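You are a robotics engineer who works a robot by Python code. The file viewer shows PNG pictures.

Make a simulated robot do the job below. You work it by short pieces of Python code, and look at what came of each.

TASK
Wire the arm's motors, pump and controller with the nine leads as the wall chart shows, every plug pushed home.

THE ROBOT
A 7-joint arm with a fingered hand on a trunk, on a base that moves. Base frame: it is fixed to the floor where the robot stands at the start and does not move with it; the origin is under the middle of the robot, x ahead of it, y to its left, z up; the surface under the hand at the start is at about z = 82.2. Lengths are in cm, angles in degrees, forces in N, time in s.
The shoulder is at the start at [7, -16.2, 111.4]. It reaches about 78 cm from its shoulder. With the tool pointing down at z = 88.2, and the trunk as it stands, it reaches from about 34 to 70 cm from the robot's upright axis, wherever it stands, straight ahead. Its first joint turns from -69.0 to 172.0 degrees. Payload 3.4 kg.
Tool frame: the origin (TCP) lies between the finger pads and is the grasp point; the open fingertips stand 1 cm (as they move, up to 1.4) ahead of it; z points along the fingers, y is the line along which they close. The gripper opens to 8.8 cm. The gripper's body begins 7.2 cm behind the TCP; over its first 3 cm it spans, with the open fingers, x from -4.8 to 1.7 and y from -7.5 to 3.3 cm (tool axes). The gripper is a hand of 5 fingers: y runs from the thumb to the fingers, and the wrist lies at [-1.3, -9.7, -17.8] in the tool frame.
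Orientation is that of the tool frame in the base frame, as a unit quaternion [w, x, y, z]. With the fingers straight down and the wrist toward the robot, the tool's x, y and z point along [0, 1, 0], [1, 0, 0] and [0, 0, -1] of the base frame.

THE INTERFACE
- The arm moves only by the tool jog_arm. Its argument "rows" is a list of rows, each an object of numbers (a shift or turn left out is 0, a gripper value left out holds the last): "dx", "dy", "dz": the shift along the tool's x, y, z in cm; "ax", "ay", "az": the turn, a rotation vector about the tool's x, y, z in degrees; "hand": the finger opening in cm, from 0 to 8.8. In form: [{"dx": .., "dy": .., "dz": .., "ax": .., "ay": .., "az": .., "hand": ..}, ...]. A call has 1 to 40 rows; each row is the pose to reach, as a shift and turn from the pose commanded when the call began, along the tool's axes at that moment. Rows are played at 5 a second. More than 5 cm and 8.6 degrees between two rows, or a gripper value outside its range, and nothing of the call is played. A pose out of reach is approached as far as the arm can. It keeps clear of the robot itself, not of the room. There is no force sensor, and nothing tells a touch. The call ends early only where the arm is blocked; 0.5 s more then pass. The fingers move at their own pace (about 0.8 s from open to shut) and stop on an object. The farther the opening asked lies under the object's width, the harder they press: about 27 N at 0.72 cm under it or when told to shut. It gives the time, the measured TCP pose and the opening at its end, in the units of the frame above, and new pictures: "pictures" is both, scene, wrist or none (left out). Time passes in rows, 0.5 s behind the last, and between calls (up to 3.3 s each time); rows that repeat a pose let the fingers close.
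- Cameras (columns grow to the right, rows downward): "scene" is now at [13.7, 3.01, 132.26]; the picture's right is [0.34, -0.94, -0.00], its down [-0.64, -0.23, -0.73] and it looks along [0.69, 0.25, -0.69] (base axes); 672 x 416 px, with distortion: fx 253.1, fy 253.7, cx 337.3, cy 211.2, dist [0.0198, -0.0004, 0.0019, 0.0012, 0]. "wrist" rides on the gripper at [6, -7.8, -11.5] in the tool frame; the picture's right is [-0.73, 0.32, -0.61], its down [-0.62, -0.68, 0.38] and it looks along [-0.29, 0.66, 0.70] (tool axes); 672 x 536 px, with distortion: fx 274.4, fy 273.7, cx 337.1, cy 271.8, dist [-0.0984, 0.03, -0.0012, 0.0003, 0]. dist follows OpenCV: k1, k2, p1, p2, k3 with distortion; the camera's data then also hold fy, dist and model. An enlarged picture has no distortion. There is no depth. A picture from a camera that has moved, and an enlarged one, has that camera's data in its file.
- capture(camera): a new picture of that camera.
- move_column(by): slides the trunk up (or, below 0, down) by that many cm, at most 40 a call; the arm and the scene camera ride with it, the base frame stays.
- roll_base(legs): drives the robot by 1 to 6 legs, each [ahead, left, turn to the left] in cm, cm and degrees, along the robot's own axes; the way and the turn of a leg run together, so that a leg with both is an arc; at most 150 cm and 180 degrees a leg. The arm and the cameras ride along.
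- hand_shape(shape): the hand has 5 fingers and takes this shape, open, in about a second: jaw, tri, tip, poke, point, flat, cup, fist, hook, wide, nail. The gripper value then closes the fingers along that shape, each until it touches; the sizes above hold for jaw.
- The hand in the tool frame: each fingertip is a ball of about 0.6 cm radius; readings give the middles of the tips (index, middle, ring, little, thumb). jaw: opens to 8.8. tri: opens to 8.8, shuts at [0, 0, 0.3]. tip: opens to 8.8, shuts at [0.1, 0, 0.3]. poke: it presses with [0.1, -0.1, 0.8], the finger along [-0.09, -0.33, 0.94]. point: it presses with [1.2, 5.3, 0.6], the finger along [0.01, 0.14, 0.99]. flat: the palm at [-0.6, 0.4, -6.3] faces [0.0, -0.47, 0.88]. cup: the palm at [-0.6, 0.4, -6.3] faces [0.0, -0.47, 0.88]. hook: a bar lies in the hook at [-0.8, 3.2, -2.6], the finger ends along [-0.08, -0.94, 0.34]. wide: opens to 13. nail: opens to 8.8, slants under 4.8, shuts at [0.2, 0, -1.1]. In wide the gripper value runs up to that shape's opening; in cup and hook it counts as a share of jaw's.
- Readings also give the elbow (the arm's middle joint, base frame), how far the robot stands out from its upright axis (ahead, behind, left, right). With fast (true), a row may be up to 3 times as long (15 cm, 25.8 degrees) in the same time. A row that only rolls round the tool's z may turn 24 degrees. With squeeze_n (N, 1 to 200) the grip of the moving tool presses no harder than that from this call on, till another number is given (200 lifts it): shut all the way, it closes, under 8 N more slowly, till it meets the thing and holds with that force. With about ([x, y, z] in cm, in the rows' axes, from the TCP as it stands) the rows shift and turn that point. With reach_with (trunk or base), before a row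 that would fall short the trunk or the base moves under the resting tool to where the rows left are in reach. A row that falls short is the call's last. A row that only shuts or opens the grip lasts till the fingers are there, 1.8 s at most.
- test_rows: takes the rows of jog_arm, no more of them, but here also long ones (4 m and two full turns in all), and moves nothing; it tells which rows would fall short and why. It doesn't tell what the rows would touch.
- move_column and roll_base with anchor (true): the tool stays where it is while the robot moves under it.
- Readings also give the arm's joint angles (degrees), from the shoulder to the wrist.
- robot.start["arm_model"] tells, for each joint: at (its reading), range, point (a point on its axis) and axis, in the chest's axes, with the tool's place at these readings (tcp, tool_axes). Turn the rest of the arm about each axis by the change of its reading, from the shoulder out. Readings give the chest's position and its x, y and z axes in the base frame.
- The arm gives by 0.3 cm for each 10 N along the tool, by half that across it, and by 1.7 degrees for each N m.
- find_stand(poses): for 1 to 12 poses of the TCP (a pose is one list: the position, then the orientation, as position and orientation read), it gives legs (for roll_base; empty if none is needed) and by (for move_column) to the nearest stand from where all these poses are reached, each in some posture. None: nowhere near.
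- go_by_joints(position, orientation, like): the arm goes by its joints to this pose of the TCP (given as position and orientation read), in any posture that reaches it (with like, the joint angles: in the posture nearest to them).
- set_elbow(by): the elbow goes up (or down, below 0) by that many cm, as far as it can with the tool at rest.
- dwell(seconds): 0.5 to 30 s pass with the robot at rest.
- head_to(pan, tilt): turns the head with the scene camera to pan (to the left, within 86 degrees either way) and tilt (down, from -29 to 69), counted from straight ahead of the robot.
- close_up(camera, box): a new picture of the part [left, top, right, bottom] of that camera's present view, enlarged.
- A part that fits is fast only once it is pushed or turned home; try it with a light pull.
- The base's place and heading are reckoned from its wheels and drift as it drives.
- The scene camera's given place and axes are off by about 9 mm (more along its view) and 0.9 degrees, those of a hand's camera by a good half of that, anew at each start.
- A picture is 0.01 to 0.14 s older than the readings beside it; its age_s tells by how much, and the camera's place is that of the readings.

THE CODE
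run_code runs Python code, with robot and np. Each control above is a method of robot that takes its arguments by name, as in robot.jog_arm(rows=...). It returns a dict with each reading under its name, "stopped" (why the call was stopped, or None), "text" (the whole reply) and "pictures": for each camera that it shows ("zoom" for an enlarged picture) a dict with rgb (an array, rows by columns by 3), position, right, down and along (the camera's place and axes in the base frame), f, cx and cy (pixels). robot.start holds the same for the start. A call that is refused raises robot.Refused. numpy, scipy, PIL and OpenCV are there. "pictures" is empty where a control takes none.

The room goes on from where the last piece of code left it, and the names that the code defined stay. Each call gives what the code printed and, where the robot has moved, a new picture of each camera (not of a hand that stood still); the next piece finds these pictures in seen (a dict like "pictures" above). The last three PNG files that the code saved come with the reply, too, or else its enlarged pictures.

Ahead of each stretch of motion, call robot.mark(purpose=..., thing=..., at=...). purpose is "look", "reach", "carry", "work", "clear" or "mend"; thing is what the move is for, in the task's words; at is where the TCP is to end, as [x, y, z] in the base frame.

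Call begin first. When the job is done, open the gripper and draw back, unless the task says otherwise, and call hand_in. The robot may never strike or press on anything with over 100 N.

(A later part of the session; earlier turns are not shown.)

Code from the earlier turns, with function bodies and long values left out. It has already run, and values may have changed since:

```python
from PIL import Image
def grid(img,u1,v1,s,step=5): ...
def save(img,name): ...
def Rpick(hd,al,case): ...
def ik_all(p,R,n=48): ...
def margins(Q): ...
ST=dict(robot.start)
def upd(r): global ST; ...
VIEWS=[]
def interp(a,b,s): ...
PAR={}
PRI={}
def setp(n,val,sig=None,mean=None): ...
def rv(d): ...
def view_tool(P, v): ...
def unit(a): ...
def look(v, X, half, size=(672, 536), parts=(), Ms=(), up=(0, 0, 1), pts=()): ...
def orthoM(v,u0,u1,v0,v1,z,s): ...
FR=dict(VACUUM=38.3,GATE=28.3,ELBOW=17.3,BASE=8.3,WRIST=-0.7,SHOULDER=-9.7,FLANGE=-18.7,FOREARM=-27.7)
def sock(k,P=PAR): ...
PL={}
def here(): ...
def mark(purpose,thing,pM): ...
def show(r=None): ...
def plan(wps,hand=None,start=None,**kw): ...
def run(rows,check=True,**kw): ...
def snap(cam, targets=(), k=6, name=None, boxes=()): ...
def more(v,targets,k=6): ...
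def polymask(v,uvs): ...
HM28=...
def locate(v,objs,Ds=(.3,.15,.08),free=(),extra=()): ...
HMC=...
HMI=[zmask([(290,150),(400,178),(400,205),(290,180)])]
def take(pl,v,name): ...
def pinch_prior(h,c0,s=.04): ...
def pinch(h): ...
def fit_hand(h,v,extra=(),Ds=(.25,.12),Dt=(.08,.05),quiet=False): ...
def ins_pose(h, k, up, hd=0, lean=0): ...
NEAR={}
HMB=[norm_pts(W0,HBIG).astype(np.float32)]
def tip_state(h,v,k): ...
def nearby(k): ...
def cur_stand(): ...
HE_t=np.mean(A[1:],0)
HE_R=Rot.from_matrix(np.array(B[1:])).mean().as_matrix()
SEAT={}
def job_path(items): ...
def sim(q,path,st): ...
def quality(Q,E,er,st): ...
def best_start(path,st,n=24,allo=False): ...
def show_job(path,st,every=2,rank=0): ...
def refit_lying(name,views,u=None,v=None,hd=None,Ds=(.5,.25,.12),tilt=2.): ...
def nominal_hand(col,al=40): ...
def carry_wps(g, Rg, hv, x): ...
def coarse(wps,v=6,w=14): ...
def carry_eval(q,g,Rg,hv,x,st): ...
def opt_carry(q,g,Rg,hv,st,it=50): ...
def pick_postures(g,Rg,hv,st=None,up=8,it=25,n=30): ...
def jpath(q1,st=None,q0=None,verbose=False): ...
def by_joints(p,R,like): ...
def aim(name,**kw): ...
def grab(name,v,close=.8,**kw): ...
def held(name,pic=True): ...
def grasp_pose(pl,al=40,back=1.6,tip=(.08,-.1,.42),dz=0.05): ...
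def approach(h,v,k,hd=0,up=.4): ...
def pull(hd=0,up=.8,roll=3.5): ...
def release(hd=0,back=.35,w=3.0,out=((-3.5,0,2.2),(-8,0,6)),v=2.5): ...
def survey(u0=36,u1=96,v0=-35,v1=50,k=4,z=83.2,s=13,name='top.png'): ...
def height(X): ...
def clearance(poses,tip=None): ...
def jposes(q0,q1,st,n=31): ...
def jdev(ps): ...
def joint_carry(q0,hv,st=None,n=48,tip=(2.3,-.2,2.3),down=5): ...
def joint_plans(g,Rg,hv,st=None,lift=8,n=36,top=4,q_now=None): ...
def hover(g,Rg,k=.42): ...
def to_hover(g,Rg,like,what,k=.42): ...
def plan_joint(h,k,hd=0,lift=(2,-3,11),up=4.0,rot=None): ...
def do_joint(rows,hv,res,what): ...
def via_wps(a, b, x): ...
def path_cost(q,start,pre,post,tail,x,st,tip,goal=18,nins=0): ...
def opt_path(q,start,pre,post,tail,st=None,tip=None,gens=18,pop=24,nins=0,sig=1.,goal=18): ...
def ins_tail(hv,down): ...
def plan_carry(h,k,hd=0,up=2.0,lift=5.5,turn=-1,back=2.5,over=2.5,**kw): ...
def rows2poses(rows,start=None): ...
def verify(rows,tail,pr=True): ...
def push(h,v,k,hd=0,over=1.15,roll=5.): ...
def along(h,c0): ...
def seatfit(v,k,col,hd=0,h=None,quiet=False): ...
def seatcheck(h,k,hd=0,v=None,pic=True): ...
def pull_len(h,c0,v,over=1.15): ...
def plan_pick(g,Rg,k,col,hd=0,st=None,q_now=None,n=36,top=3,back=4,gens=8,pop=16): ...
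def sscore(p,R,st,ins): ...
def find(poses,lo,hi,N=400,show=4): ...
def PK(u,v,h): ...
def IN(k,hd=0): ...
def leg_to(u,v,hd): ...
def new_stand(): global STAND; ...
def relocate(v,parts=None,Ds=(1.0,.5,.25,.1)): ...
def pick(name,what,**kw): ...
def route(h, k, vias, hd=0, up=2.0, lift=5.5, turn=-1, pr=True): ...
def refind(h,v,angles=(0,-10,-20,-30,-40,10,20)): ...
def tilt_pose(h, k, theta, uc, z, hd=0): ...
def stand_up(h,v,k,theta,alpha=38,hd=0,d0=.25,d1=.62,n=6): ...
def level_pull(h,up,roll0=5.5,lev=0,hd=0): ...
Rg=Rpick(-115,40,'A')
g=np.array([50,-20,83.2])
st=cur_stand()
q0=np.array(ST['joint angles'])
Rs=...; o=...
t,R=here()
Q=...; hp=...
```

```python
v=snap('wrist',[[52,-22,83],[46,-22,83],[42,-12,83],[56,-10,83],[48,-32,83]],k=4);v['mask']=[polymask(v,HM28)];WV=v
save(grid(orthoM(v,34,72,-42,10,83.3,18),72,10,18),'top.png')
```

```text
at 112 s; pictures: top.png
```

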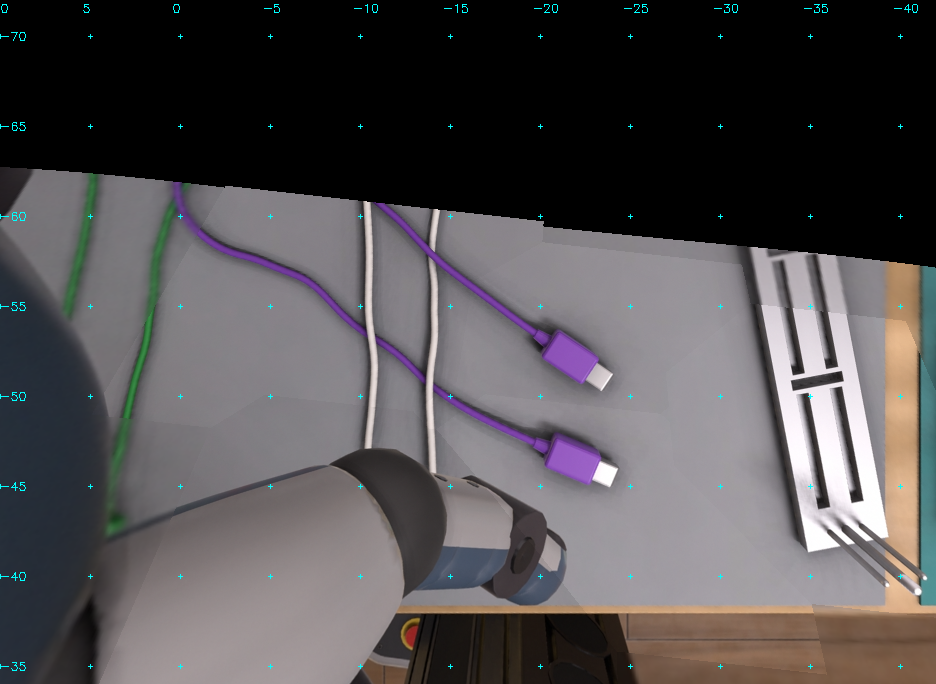

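```python
Mr=refit_lying('purple1',[WV],51.4,-22.9,-122.6,Ds=(.4,.2,.1));Mr=refit_lying('purple2',[WV],45.9,-23.1,-109,Ds=(.4,.2,.1))
W17=[w for w in VIEWS if w['name']=='w19_'][0]
print(PL['white1'].local()[0],PL['white1'].heading(),PAR['d_pin'])
setp('d_pin',[2.79,1.19,1.19,1.4,.35,.35],[.02,.02,.02,.1,.02,.02])
g,Rg=grasp_pose(PL['white1'])
st=cur_stand()
for z in (140,132,126):
    for hd in (0,20):
        s2=list(st);s2[3]=z;print(z,hd,[int(sscore(p,R,s2,i)) for p,R,i in [PK(42,-10,178),IN('PUMP',hd),IN('VACUUM',hd),PK(54,-4,-143)]])
```

```text
purple1 at [ 51.372 -22.789  82.895] heading -124.2 pitch 0.7 roll -2.0 n 95 med 0.23 in 0.96
purple2 at [ 45.9   -23.065  82.897] heading -112.9 pitch 0.3 roll -0.3 n 95 med 0.06 in 0.99
[40.43  -9.819 82.801] 179.03703511504673 [2.779 1.158 1.189 1.4   0.35  0.35 ]
140 0 [44, 13, -52, 20]
140 20 [44, -50, -51, 20]
132 0 [28, 41, 29, 24]
132 20 [28, 32, 33, 24]
126 0 [10, 42, 29, 19]
126 20 [10, 27, 34, 19]
at 112 s; pictures: none, as the robot has not moved
```

```python
mark('reach','white lead, first plug',hover(g,Rg))
upd(robot.move_column(by=-7.5));show()
res=plan_pick(g,Rg,'PUMP','white',hd=10,back=4,top=3,gens=6)
```

```text
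t 113.6 M [ 50.586 -17.643 100.36 ] w 3.26 q [25.5, 99.8, -84.2, 125.2, -62.7, 63.3, 99.2] chest z 132.23 tips [-0.05, 2.16, 0.31] [0.01, -2.19, 0.19]
cost 22 pick margin 37 [   3.   84. -100.  111.   42.   32.   25.] carry margin 17 [ 58.  51. -99.  57. -39. -16.  72.] | transit clear 4.6 dev 8 len 23 sink 0.0
cost 28 pick margin 29 [-53.  81. -38. 111.  24.  27.  40.] carry margin 14 [ 48.  50. -79.  57. -25. -12.  46.] | transit clear 4.6 dev 7 len 22 sink 0.0
cost 75 pick margin 17 [   3.   84. -100.  111. -138.  -32. -155.] carry margin -19 [  39.   48.  -58.   57. -178.   10. -176.] | transit clear 1.8 dev 11 len 29 sink 1.0
at 114 s; pictures: scene, wrist
```

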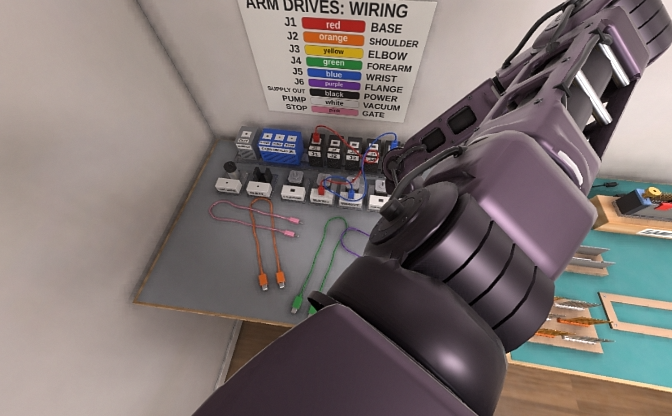

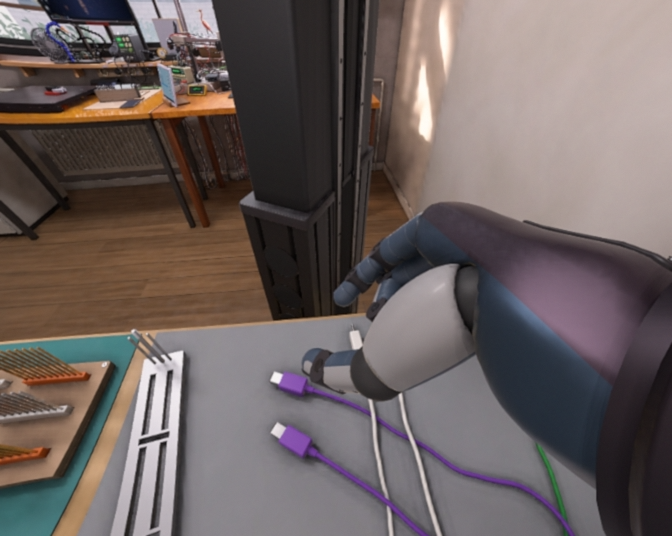

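```python
to_hover(g,Rg,res[0][2],'white lead, first plug')
```

```text
[   3.   84. -100.  111.   42.   32.   25.] clear 4.6 dev,len,sink [ 7.9 22.9  0. ]
t 116.3 M [ 43.396 -13.066  88.98 ] w 3.26 q [6.9, 83.9, -104.4, 111.4, 43.6, 32.3, 23.1] chest z 132.23 tips [-0.05, 2.16, 0.31] [0.01, -2.19, 0.19]
at 116 s; pictures: scene, wrist
```

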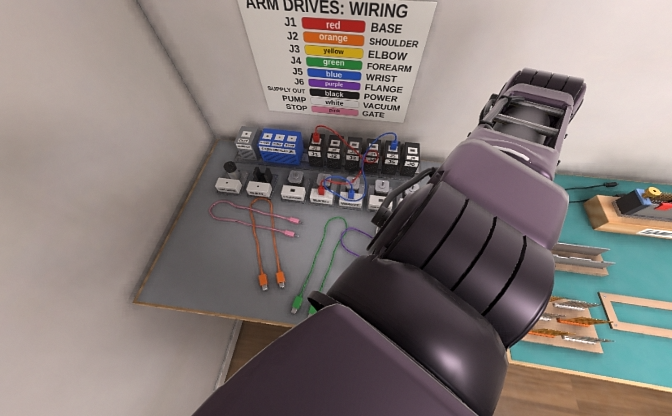

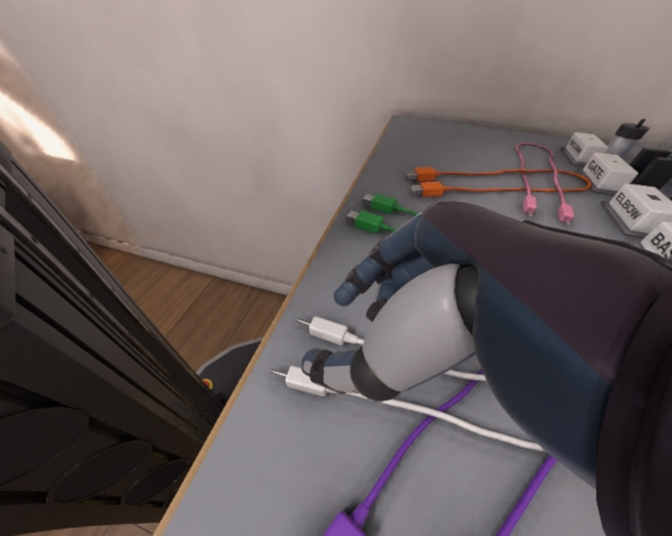

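```python
v=aim('white1',Ds=(.4,.2,.08));pl=PL['white1']
more(v,[PL['white2'].local()[0],pl.local()[0]+[-1,0,0]])
Mw=refit_lying('white2',[v],Ds=(.4,.2,.08))
save(look(v,pl.local()[0]+[0,-2,0],4.5,(900,800),Ms=Mw,parts=pl.parts+[PL['white2'].tip]),'a.png')
```

```text
white1 at [40.383 -9.777 82.807] heading 176.3 pitch -0.1 roll 0.3 n 58 med 0.11 in 1.00
white2 at [ 40.355 -14.159  82.808] heading -176.9 pitch -0.2 roll 0.3 n 56 med 0.08 in 1.00
at 116 s; pictures: a.png
```

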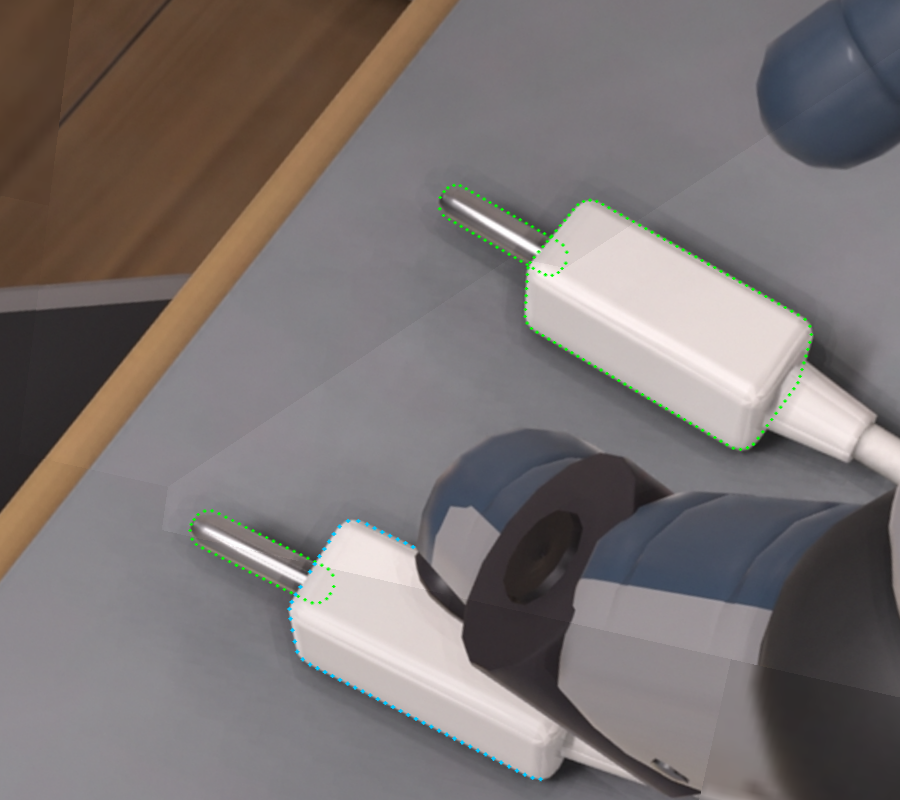

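```python
def grasp_pose(pl,al=41,back=1.6,tip=(.08,-.1,.42),dz=None):
    p,R=pl.local();h=pl.heading();Rt=Rpick(h,al,'A');c=p-R[:,0]*back+[0,0,(.17 if pl.round else .12) if dz is None else dz]
    return c-Rt@np.array(tip),Rt
def grab(name,v,close=0.,**kw):
    g,Rg=grasp_pose(PL[name],**kw);s=view_tool(PAR,v)
    rows=plan([(g+[0,0,max(.8,(s[0][2]-g[2])*.45)],Rg),(g,Rg)],start=s,v=1.4,blend=.5)
    rows.append(dict(rows[-1]));rows.append(dict(rows[-1],hand=close));run(rows);return g,Rg
mark('reach','white lead, first plug',grasp_pose(PL['white1'])[0])
g,Rg=grab('white1',v)
```

```text
t 120.8 M [42.36  -9.835 83.36 ] w 1.23 q [1.6, 72.3, -95.7, 101.4, 46.2, 30.7, 25.2] chest z 132.19 tips [-0.06, 1.64, 0.29] [0.08, -0.09, 0.07]
at 121 s; pictures: scene, wrist
```

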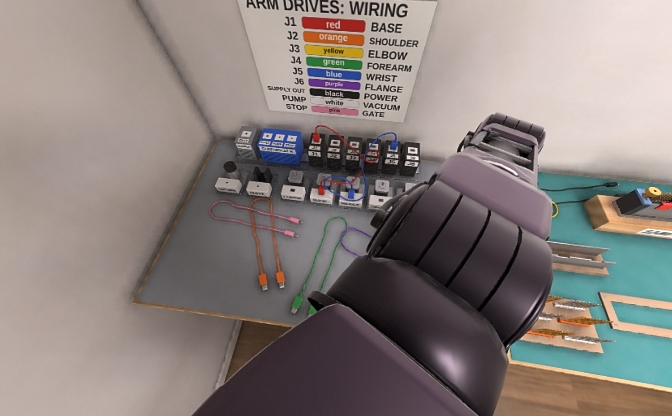

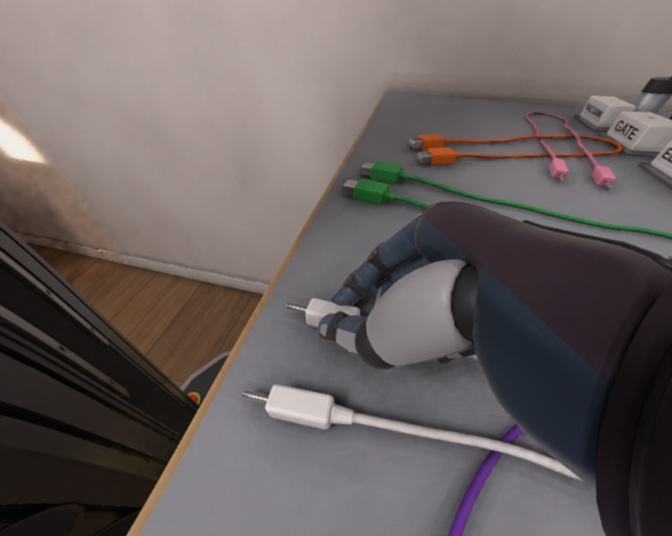

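```python
t,R=here();v=snap('wrist',[t+R@np.array([.8,0,1.1])]);z=v['pics'][1];print(z['f'],z['cx'],z['cy'])
Image.fromarray(z['rgb']).save('a.png')
```

```text
1611.9 480.1 -24.5
at 121 s; pictures: a.png
```

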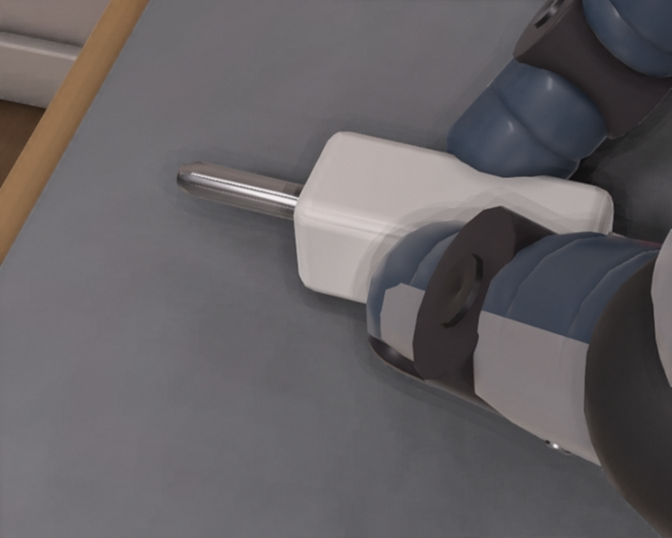

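```python
src=r'''
def tool2n(X):
    h=PAR['he_wrist'];o=HE_t+HE_R@h[:3];R=HE_R@rv(h[3:]);c=(np.atleast_2d(X)-o)@R;return c[:,:2]/c[:,2:]
def handmask(tips=None):
    tips=np.array(ST['fingertips'] if tips is None else tips)
    dt=tool2n([.03,tips[4][1],.12])-tool2n([.03,-1.22,.12]);di=tool2n([.08,tips[0][1],.28])-tool2n([.08,1.2,.28])
    c=HMI[0].mean(0);return [(HMC[0]+dt).astype(np.float32),((HMI[0]-c)*1.25+c+di).astype(np.float32)]+HMB
def held(name,pic=True,v=None):
    t,R=here()
    if v is None: v=snap('wrist',[t+R@np.array([.8,0,1.1])])
    v['mask']=handmask();ty=(ST['fingertips'][0][1]+ST['fingertips'][4][1])/2-.08
    h=take(PL[name],v,'h_'+name);PAR[h.pn][1]=ty;PRI[h.pn][0][1]=ty;PRI[h.pn][1][3:]=[6,10,6]
    def cen(P): p,R=h.local(P);return np.array([((p-R[:,0]*1.6)[1]-ty)/.08])
    Mh=fit_hand(h,v,extra=[(cen,[h.pn])],Ds=(.35,.2,.1,.05),Dt=())
    if pic: save(look(v,t+R@np.array([.8,ty,1.1]),3,(600,480),Ms=Mh,parts=[h.tip]),'a.png')
    return h,v
'''
exec(src);open('hand.py','a').write(src)
s_=open('check.py').read().replace("(HMC+HMI+HMB)","handmask()").replace("HMC+HMI+HMB","handmask()");open('check.py','w').write(s_);exec(s_)
H,v=held('white1',v=v);print(H.pose(PAR,v)[0],H.pose(PAR,v)[1],ST['fingertips'])
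```

```text
in hand: pinch [-0.09   0.665  0.466] tip [2.16  0.551 2.447] axis [ 0.75  -0.038  0.661] alpha 41.4 wide [ 0.039 -0.994 -0.101] sd [0.022 0.037 0.057 1.461 0.883 1.391]
w48_ n 39 med 0.16 in 1.00 vn [0. 0. 0. 0. 0. 0.]
[40.537 -9.07  82.882] [[-1.    -0.03  -0.005]
 [ 0.03  -0.995  0.098]
 [-0.007  0.098  0.995]] [[-0.06, 1.64, 0.29], [-0.69, -0.21, -4.54], [-2.1, -0.54, -5.19], [-2.97, -0.61, -5.6], [0.08, -0.09, 0.07]]
at 121 s; pictures: a.png
```

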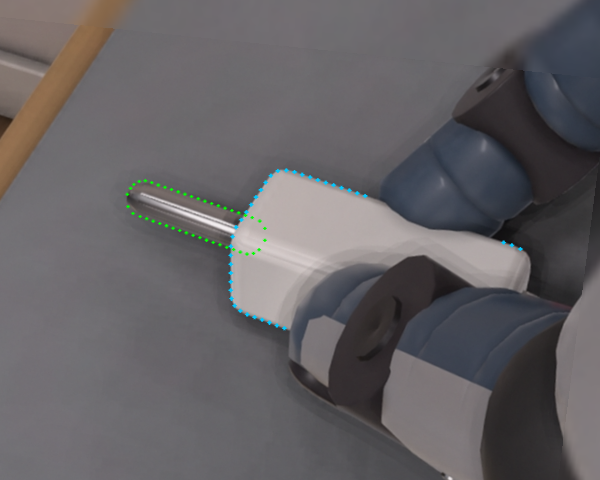

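```python
rows,hv=plan_carry(H,'PUMP',hd=10,back=4,over=3.5,gens=10,pop=20);ok=verify(rows,ins_tail(hv,4.4),False)
```

```text
margin 8 clear 4.3 x [-0.6 -0.2  0.1 -0.2  0.1 -0.3 -2.2 -0.2 -0.1  1.7  1.   1.  -0.5  0.2] 
end [ 45.  52. -71.  54.  24.   1.  -7.] 24 every row is in reach
[[42.0, -10.0, 89.0], [53.0, -0.0, 93.0], [70.0, 12.0, 107.0], [86.0, 23.0, 100.0], [90.0, 24.0, 96.0]]
end [ 51.  59. -78.  65.  18.  -5.   4.] margin 19.0 max step 7.0
every row is in reach
at 121 s; pictures: scene, wrist
```

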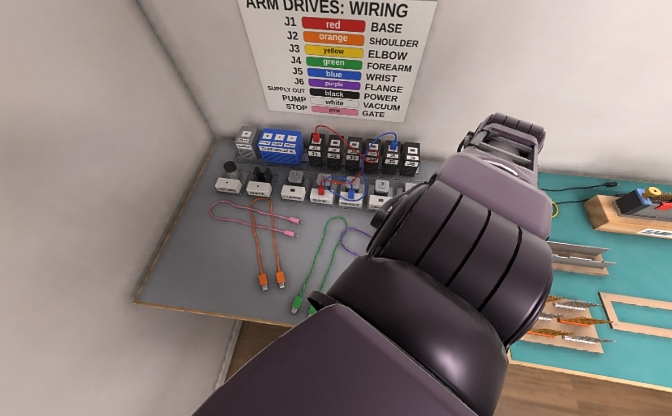

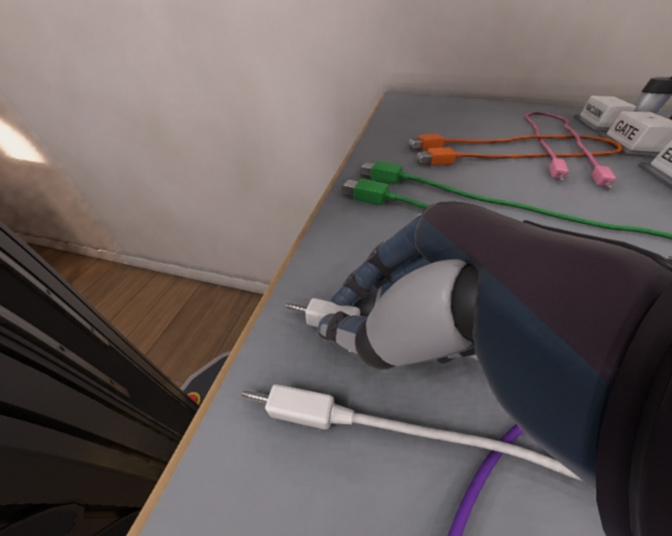

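```python
for hd in (-10,0,25):
    print('hd',hd);rows,hv,ok=route(H,'PUMP',[(58,5,94,.45),(74,18,101,.85),(86,23.5,100,1)],hd=hd,pr=False)
    ps=rows2poses(rows);Q,E,er=sim(ST['joint angles'],ps+ins_tail(hv,4.4),cur_stand());print(Q[-4].round(),Q[-3].round())
```

```text
hd -10
23 clear 5.4
end [  46.   53.  -66.   71.  183.   32. -160.] margin -31.0 max step 15.0
would fall short: row 18, 19, 20, 21, 22, 23, 24, 25, 26, 27 (row 18: joint 5, 7 at its end (1 is at the shoulder); short by 2.0 cm and 3.0 degrees; another posture of the arm reaches the last pose; with reach_with the robot looks for a place from which the rows are in reach)
[  41.   48.  -63.   61.  175.   26. -156.] [  36.   47.  -56.   61.  165.   23. -148.]
hd 0
23 clear 5.4
end [  45.   56.  -67.   69.  189.   19. -168.] margin -31.0 max step 14.0
every row is in reach
[  40.   50.  -61.   59.  181.   13. -166.] [  34.   48.  -50.   59.  174.    9. -164.]
hd 25
23 clear 5.3
end [  73.   55. -123.   53.  226.  -24. -189.] margin -81.0 max step 16.0
every row is in reach
[  65.   47. -125.   38.  233.  -32. -189.] [  62.   45. -124.   33.  234.  -38. -186.]
at 121 s; pictures: scene, wrist
```

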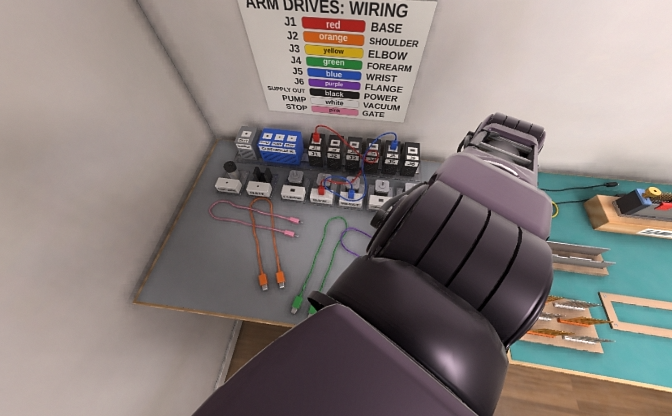

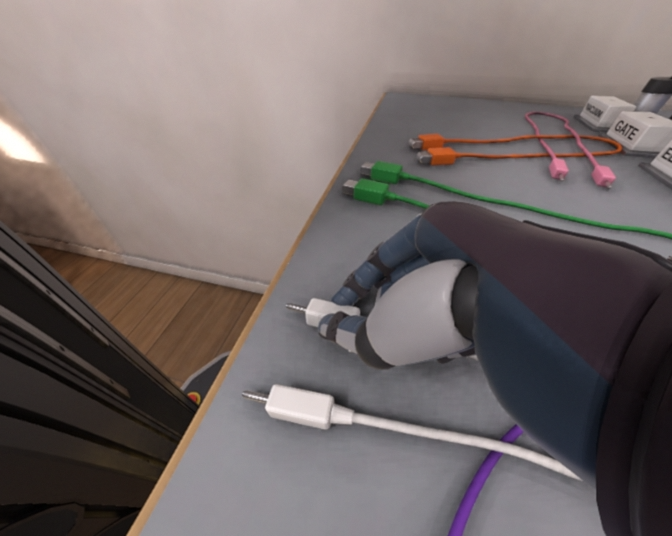

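```python
def plan_route(h,k,post,hd=0,up=2.,lift=5.5,turn=-1,pre=(),**kw):
    hv=ins_pose(h,k,up,hd,lean=turn);t,R=here();mk=lambda x:(np.array(x[:3],float),interp((t,R),hv,x[3])[1])
    (c,m,cl,Q,wps),x=opt_path(np.array(ST['joint angles']),(t,R),([(t+[0,0,lift],R)] if lift else [])+[mk(x) for x in pre],[mk(x) for x in post]+[hv],ins_tail(hv,up+2.4),tip=(2.3,-.2,2.3),nins=2,**kw)
    rows=plan(wps,v=3.2,w=7);print('margin',round(m),'clear %.1f'%cl,'x',x.round(1),'\nend',Q[-4].round(),len(rows));print([p.round(0).tolist() for p,R in wps])
    return rows,hv,verify(rows,ins_tail(hv,up+2.4),False)
cands={}
for hd in (-8,):
    cands[hd]=plan_route(H,'PUMP',[(83,23,101,1)],hd=hd,gens=25,pop=28)
```

```text
margin 20 clear 4.1 x [-0.1  0.5 -0.4 -0.1  1.   0.7  0.3 -0.2  0.3 -0.6  0.6 -0.1 -0.2 -0.6] 
end [  65.   49. -112.   61.  -15.  -27.   67.] 23
[[42.0, -10.0, 89.0], [55.0, 4.0, 90.0], [68.0, 14.0, 93.0], [83.0, 23.0, 101.0], [89.0, 24.0, 96.0]]
end [  73.   54. -114.   71.   -6.  -30.   57.] margin 20.0 max step 10.0
every row is in reach
at 121 s; pictures: scene, wrist
```

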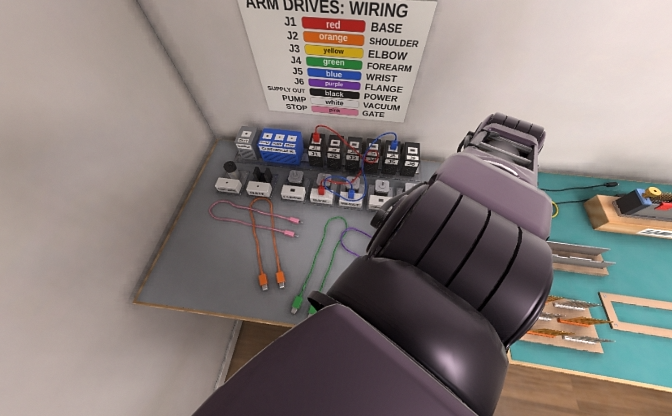

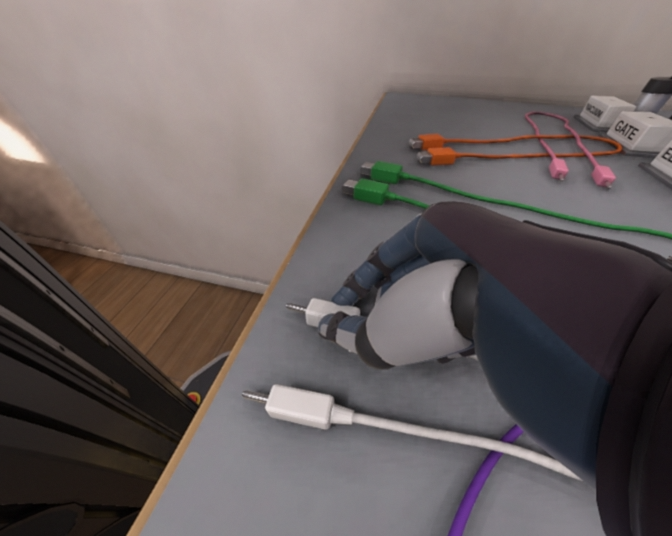

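```python
HD=-8;rows,hv,ok=cands[HD]
mark('carry','white lead, plug for PUMP',hv[0]);run(rows,check=False)
```

```text
t 126.4 M [89.123 24.141 95.91 ] w 1.17 q [72.5, 53.8, -114.5, 70.9, -6.1, -29.9, 57.4] chest z 132.15 tips [-0.06, 1.64, 0.29] [-0.06, -0.25, 0.14]
at 126 s; pictures: scene, wrist
```

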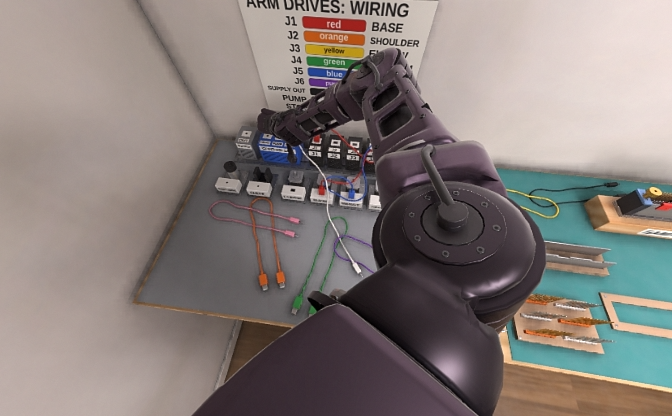

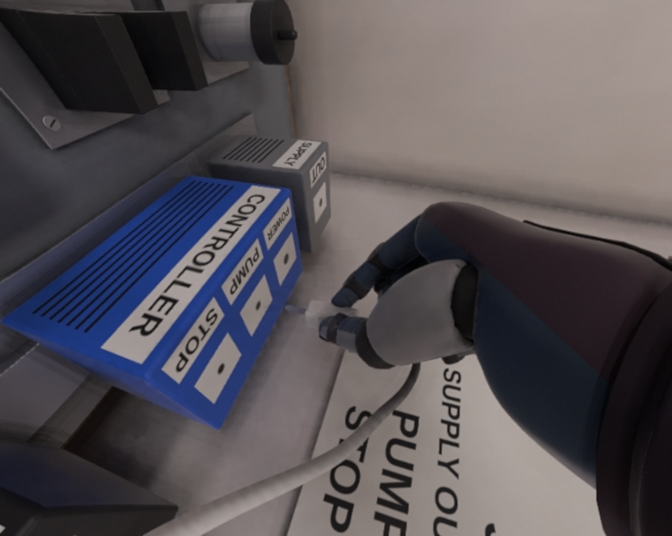

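```python
sv=survey(u0=40,u1=80,v0=-15,v1=25,s=18,k=5)
t,R=here();v=snap('wrist',[t+R@np.array([.8,.6,1.1]),sock('PUMP'),sock('PUMP')+[-3,0,-.5],sock('STOP')+[-1.5,0,0],sock('OUT')+[-1.5,0,0]]);v['mask']=handmask()
Ms=locate(v,sum([NEAR[j] for j in ('OUT','POWER','PUMP','STOP')],[]),(.3,.12,.05))
im=look(v,sock('PUMP')+[0,0,2.5],3.4,(800,800),parts=H.parts);im2=look(v,sock('PUMP')+[0,0,2.5],3.4,(800,800))
save(np.hstack([im,np.clip((im2.astype(float)-70)*3,0,255).astype(np.uint8)]),'a.png')
```

```text
s49_ n 668 med 0.14 in 0.85 vn [ 0.054  0.014 -0.044  0.014 -0.022 -0.01 ]
w50_ n 267 med 0.34 in 0.97 vn [ 0.025 -0.08   0.059 -0.062  0.043 -0.004]
at 126 s; pictures: top.png, a.png
```

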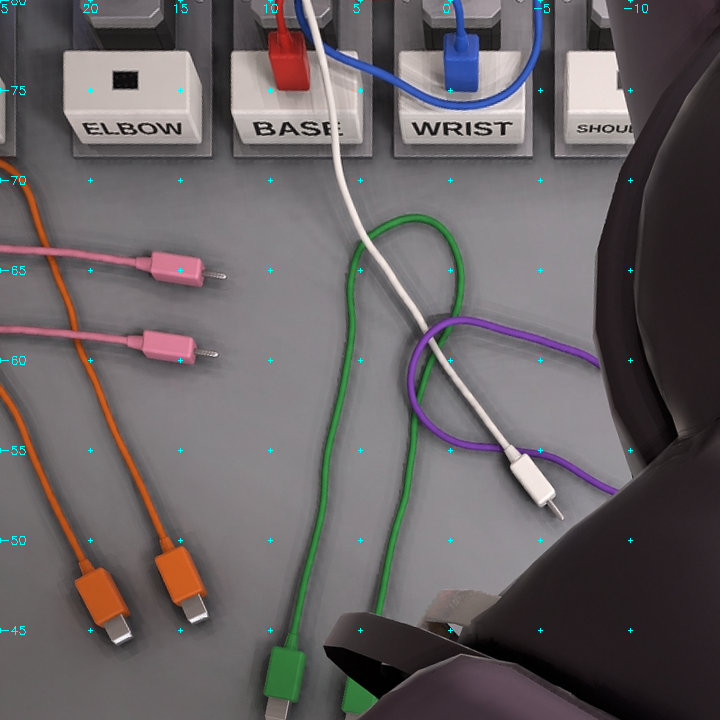

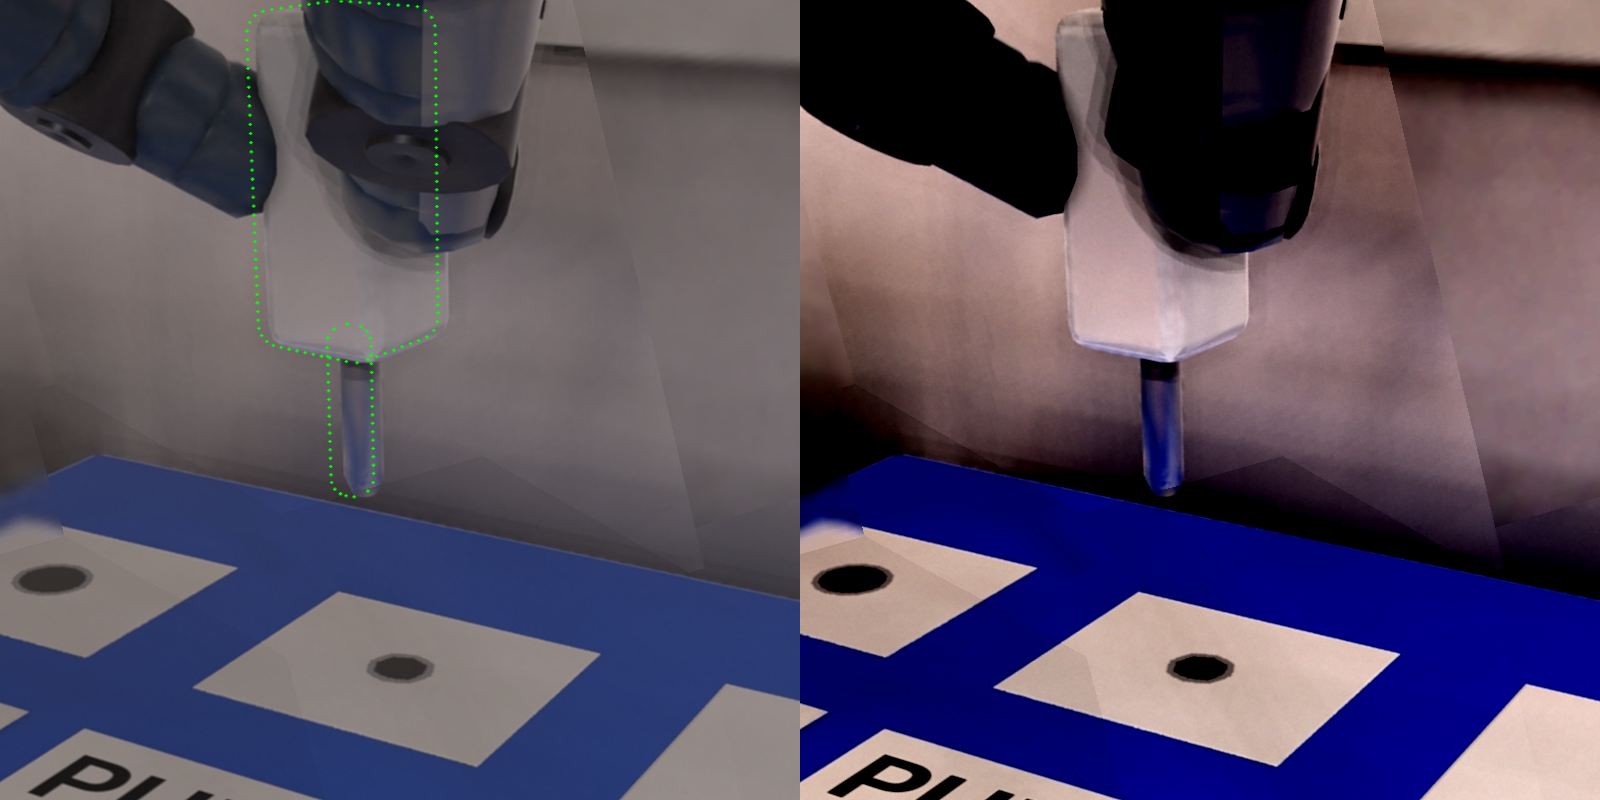

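```python
src=r'''
def soften(h):
    h.body.feat=None;h.body.ok=None;h.body.minc=5;h.tip.minc=5
def centre_prior(h,s=.04):
    ty=(ST['fingertips'][0][1]+ST['fingertips'][4][1])/2-.07
    def cen(P): p,R=h.local(P);return np.array([((p-R[:,0]*1.6)[1]-ty)/s])
    return (cen,[h.pn])
def check(h,k,pic=True,v=None,Ds=(.25,.12),Dt=(.08,.04),others=None):
    t,R=here();p,Rp=h.local();c=t+R@(p-Rp[:,0]*.8);s=sock(k)
    tg=[c,s]+([s+[-1,3,-1.5],s+[-1,-3,-1.5]] if k in FR else [s+[-3,0,-.5]])+[sock(j)+[-1.5,0,-.7] for j in nearby(k) if j!=k]
    if v is None: v=snap('wrist',tg)
    v['mask']=handmask();c0=pinch(h);PRI[h.pn]=(PAR[h.pn].copy(),np.array([.3,.3,.3,3,8,3]))
    Mh=fit_hand(h,v,extra=[pinch_prior(h,c0,.08)]+([centre_prior(h)] if h.round else []),Ds=Ds,Dt=Dt)
    v['hide']=[h.body,h.tip]+[P.body for P in SEAT.values()]
    Ms=locate(v,sum([NEAR[j] for j in (others or nearby(k))],[]),(.3,.12,.05));v['hide']=[]
    v['tip']=tip=tip_state(h,v,k);v['Ms']=Ms;v['Mh']=Mh
    if pic: save(look(v,s+[0,0,1.4+max(0,tip[2])/2],3.2+max(0,tip[2])/2,(640,600),Ms=Ms+Mh),'a.png')
    return v
'''
exec(src);open('check.py','a').write(src)
s_=open('fit.py').read().replace("keep&=pk[ix,k]*4.5>minc","keep&=pk[ix,k]*4.5>getattr(part,'minc',minc)");open('fit.py','w').write(s_);exec(s_[s_.index('def measure('):s_.index('def resid')])
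soften(H)
v=check(H,'PUMP',v=v,Ds=(.15,.08),Dt=(.05,.03),pic=False)
save(look(v,sock('PUMP')+[0,0,3.2],2.2,(700,900),Ms=v['Mh']),'a.png')
```

```text
in hand: pinch [-0.125  0.61   0.52 ] tip [2.111 0.478 2.516] axis [ 0.745 -0.044  0.666] alpha 41.8 wide [ 0.035 -0.994 -0.105] sd [0.012 0.022 0.035 1.246 0.452 1.102]
w50_ n 90 med 0.83 in 0.83 vn [ 0.025 -0.08   0.059 -0.062  0.043 -0.004]
w50_ n 266 med 0.34 in 0.97 vn [ 0.026 -0.079  0.058 -0.06   0.043 -0.003]
tip - PUMP [-0.022  0.344  1.57 ] lean (tip towards u,v) deg [ 1.3 -0.8] twist -7.7
at 126 s; pictures: a.png
```

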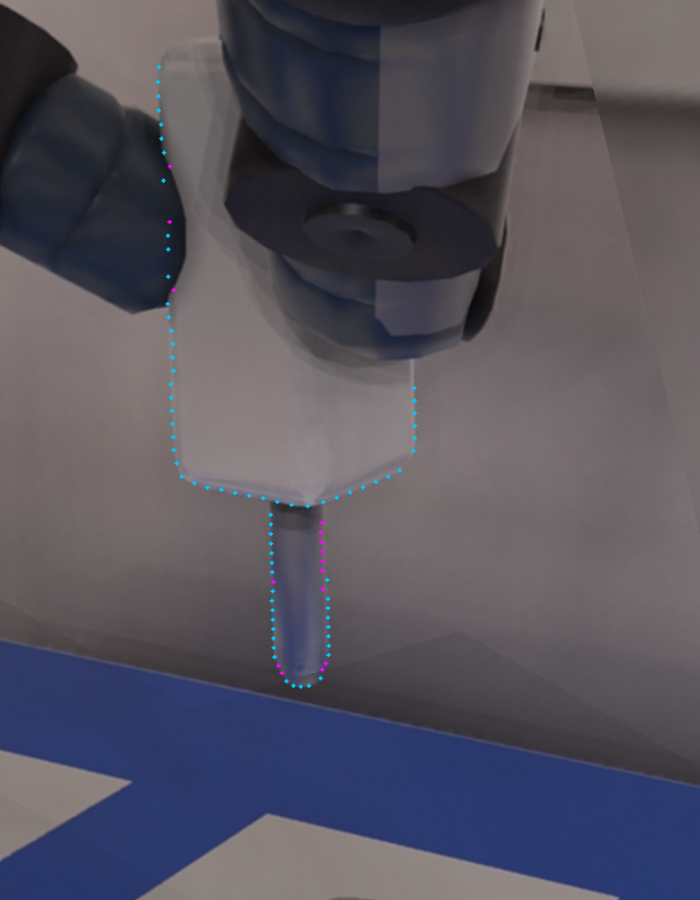

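```python
mark('carry','white lead, plug for PUMP',ins_pose(H,'PUMP',.35,HD)[0])
approach(H,v,'PUMP',HD,.35)
```

```text
t 127.7 M [89.324 23.494 94.88 ] w 0.69 q [70.0, 53.6, -112.8, 68.7, -8.0, -27.9, 59.8] chest z 132.15 tips [0.5, -1.31, -1.15] [-0.52, 1.28, -0.68]
at 128 s; pictures: scene, wrist
```

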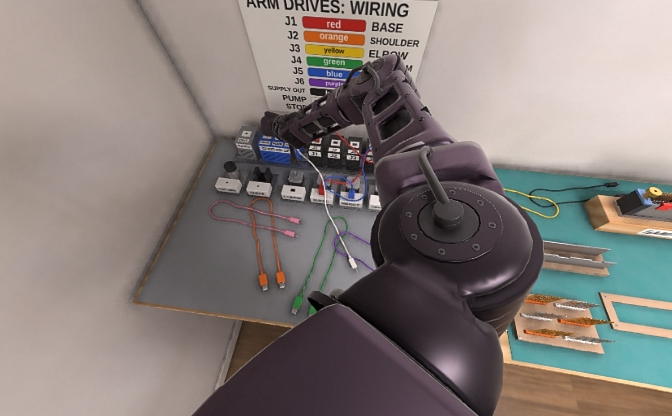

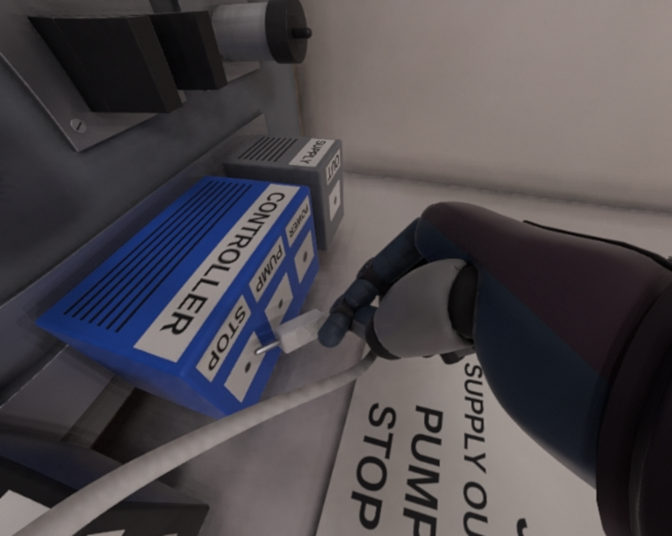

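```python
v=check(H,'PUMP',Ds=(.12,.06),Dt=(.05,.03))
```

```text
in hand: pinch [0.136 0.183 0.291] tip [1.874 0.373 2.728] axis [0.58  0.063 0.812] alpha 54.5 wide [ 0.112 -0.994 -0.003] sd [0.017 0.029 0.052 2.107 0.655 2.175]
w51_ n 20 med 2.15 in 0.40 vn [0. 0. 0. 0. 0. 0.]
w51_ n 243 med 0.35 in 0.98 vn [ 0.015  0.006 -0.071 -0.031  0.06  -0.095]
tip - PUMP [ 0.359 -0.26   0.38 ] lean (tip towards u,v) deg [12.7  5.2] twist -6.6
at 131 s; pictures: a.png
```

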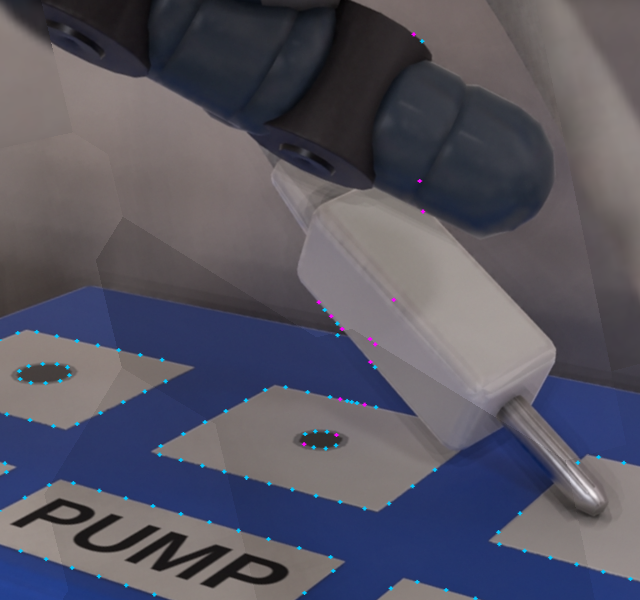

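```python
t,R=here();v=snap('wrist',[sock('PUMP')+[0,0,2],sock('PUMP')+[0,-2,5]],k=4);show();print(ST['fingertips'])
save(look(v,sock('PUMP')+[0,-1,3],7,(900,800)),'a.png')
sv=snap('scene',[sock('PUMP')+[0,0,2]],k=6);save(look(sv,sock('PUMP')+[-3,-2,2],12,(900,600)),'b.png')
```

```text
t 127.7 M [89.324 23.494 94.88 ] w 0.69 q [70.0, 53.6, -112.8, 68.7, -8.0, -27.9, 59.8] chest z 132.15 tips [0.5, -1.31, -1.15] [-0.52, 1.28, -0.68]
[[0.5, -1.31, -1.15], [-0.73, 0.02, -4.82], [-2.11, -0.43, -5.46], [-3.09, -0.39, -6.04], [-0.52, 1.28, -0.68]]
at 135 s; pictures: a.png, b.png
```

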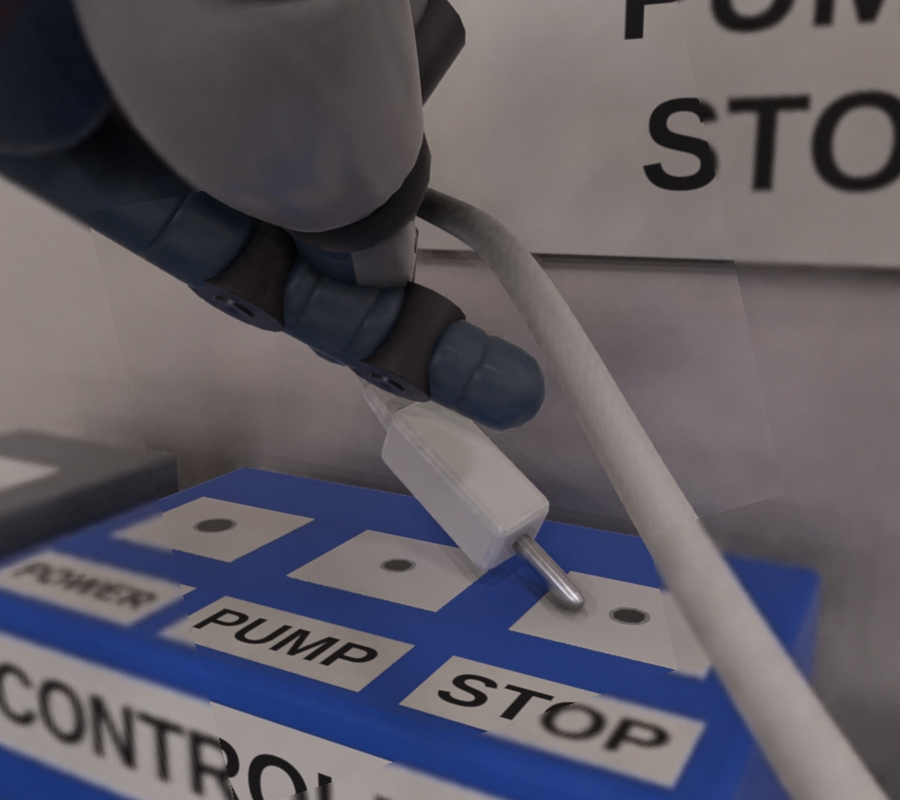

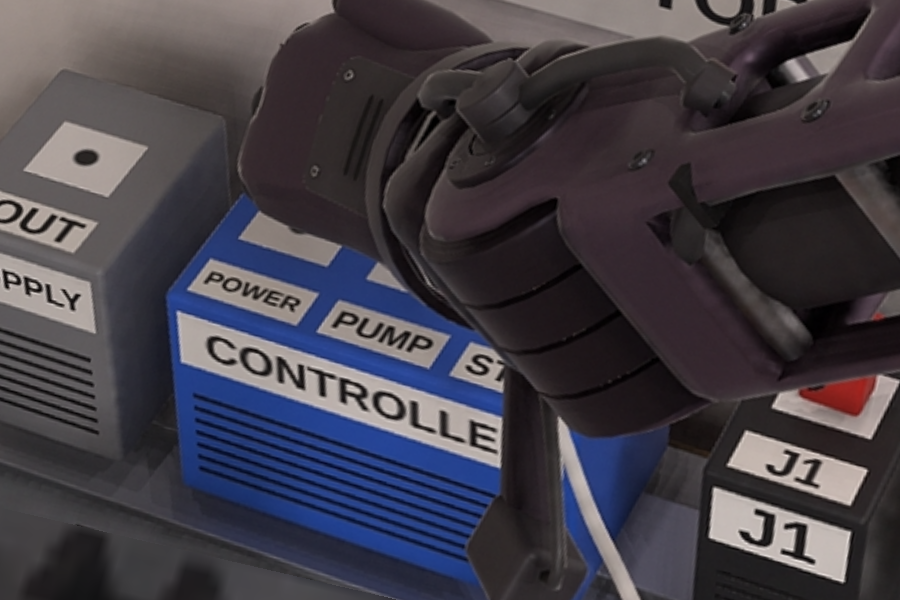

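```python
t,R=here();ax=R[:,1]*np.array([1,1,0]);R2=rv(-unit(ax)*18)@R;print(np.degrees(np.arccos(-R2[2,2])))
wps=[(t+[-1,0,4.5],interp((t,R),(t,R2),.8)[1]),(np.array([80,26,100.5]),R2),(np.array([64,30,98.5]),R2)]
rows=plan(wps,v=2,w=4);print(len(rows),clearance(rows2poses(rows)).round(1));ok=verify(rows,[(np.array([54,33,88.]),R)],True)
```

```text
66.27369771105137
18 [ 3.3  4.5  5.8  7.1  7.9  8.2 10.   9.8  9.8  9.7 12.9 12.7 12.4 12.2 12.  11.7 11.6 11.5]
   [  70.   53. -113.   69.   -9.  -29.   59.]
   [  72.   55. -113.   80.  -14.  -45.   55.]
   [  72.   53. -114.   91.  -13.  -60.   50.]
   [  71.   48. -114.   98.  -12.  -72.   48.]
   [  68.   42. -113.  101.  -11.  -82.   47.]
   [  66.   34. -112.  102.  -10.  -91.   46.]
end [  65.   32. -112.  102.  -10.  -93.   46.] margin -12.0 max step 3.0
every row is in reach
at 137 s; pictures: scene, wrist
```

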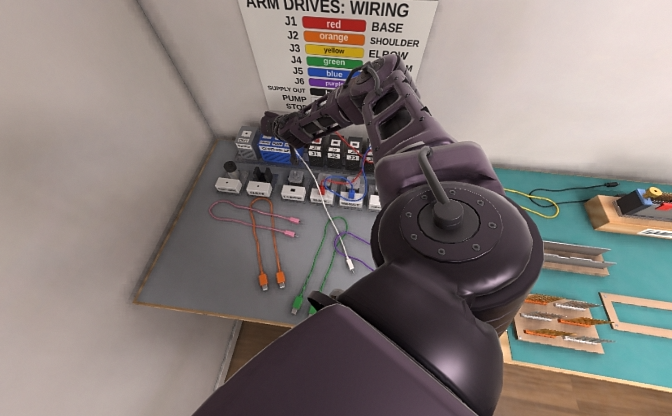

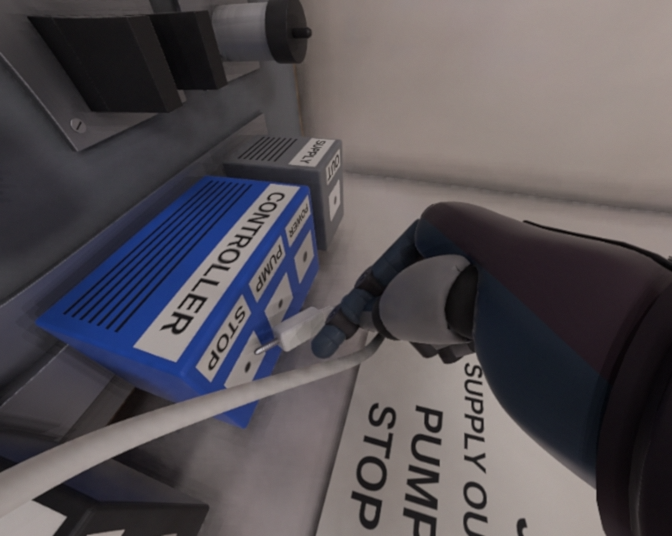

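```python
R2=rv(-unit(ax)*12)@R
wps=[(t+[-1,0,4.5],interp((t,R),(t,R2),.9)[1]),(np.array([80,26,100.5]),rv([0,0,14])@R2),(np.array([65,31,98.5]),rv([0,0,38])@R2)]
rows=plan(wps,v=2,w=4);ok=verify(rows,[(np.array([54,33,88.]),rv([0,0,45])@R)],True)
if ok:
    mark('mend','white lead, slipped plug',wps[-1][0]);run(rows,check=False);print(ST['fingertips'])
```

```text
[  71.   54. -113.   70.   -8.  -29.   59.]
   [  74.   57. -114.   84.  -13.  -43.   54.]
   [  74.   59. -115.   94.  -19.  -45.   52.]
   [  73.   58. -115.  100.  -24.  -45.   51.]
   [  72.   55. -116.  104.  -28.  -44.   50.]
   [  71.   52. -116.  106.  -32.  -43.   49.]
end [  71.   52. -116.  106.  -32.  -43.   49.] margin 30.0 max step 3.0
every row is in reach
t 143.3 M [65.105 31.122 98.56 ] w 0.0 q [71.6, 52.2, -117.3, 106.4, -31.7, -43.6, 49.5] chest z 132.04 tips [0.58, -1.94, -0.76] [-0.3, 1.35, -0.41]
[[0.58, -1.94, -0.76], [-0.84, 0.42, -4.3], [-2.11, -0.43, -5.46], [-3.13, -0.38, -5.87], [-0.3, 1.35, -0.41]]
at 143 s; pictures: scene, wrist
```

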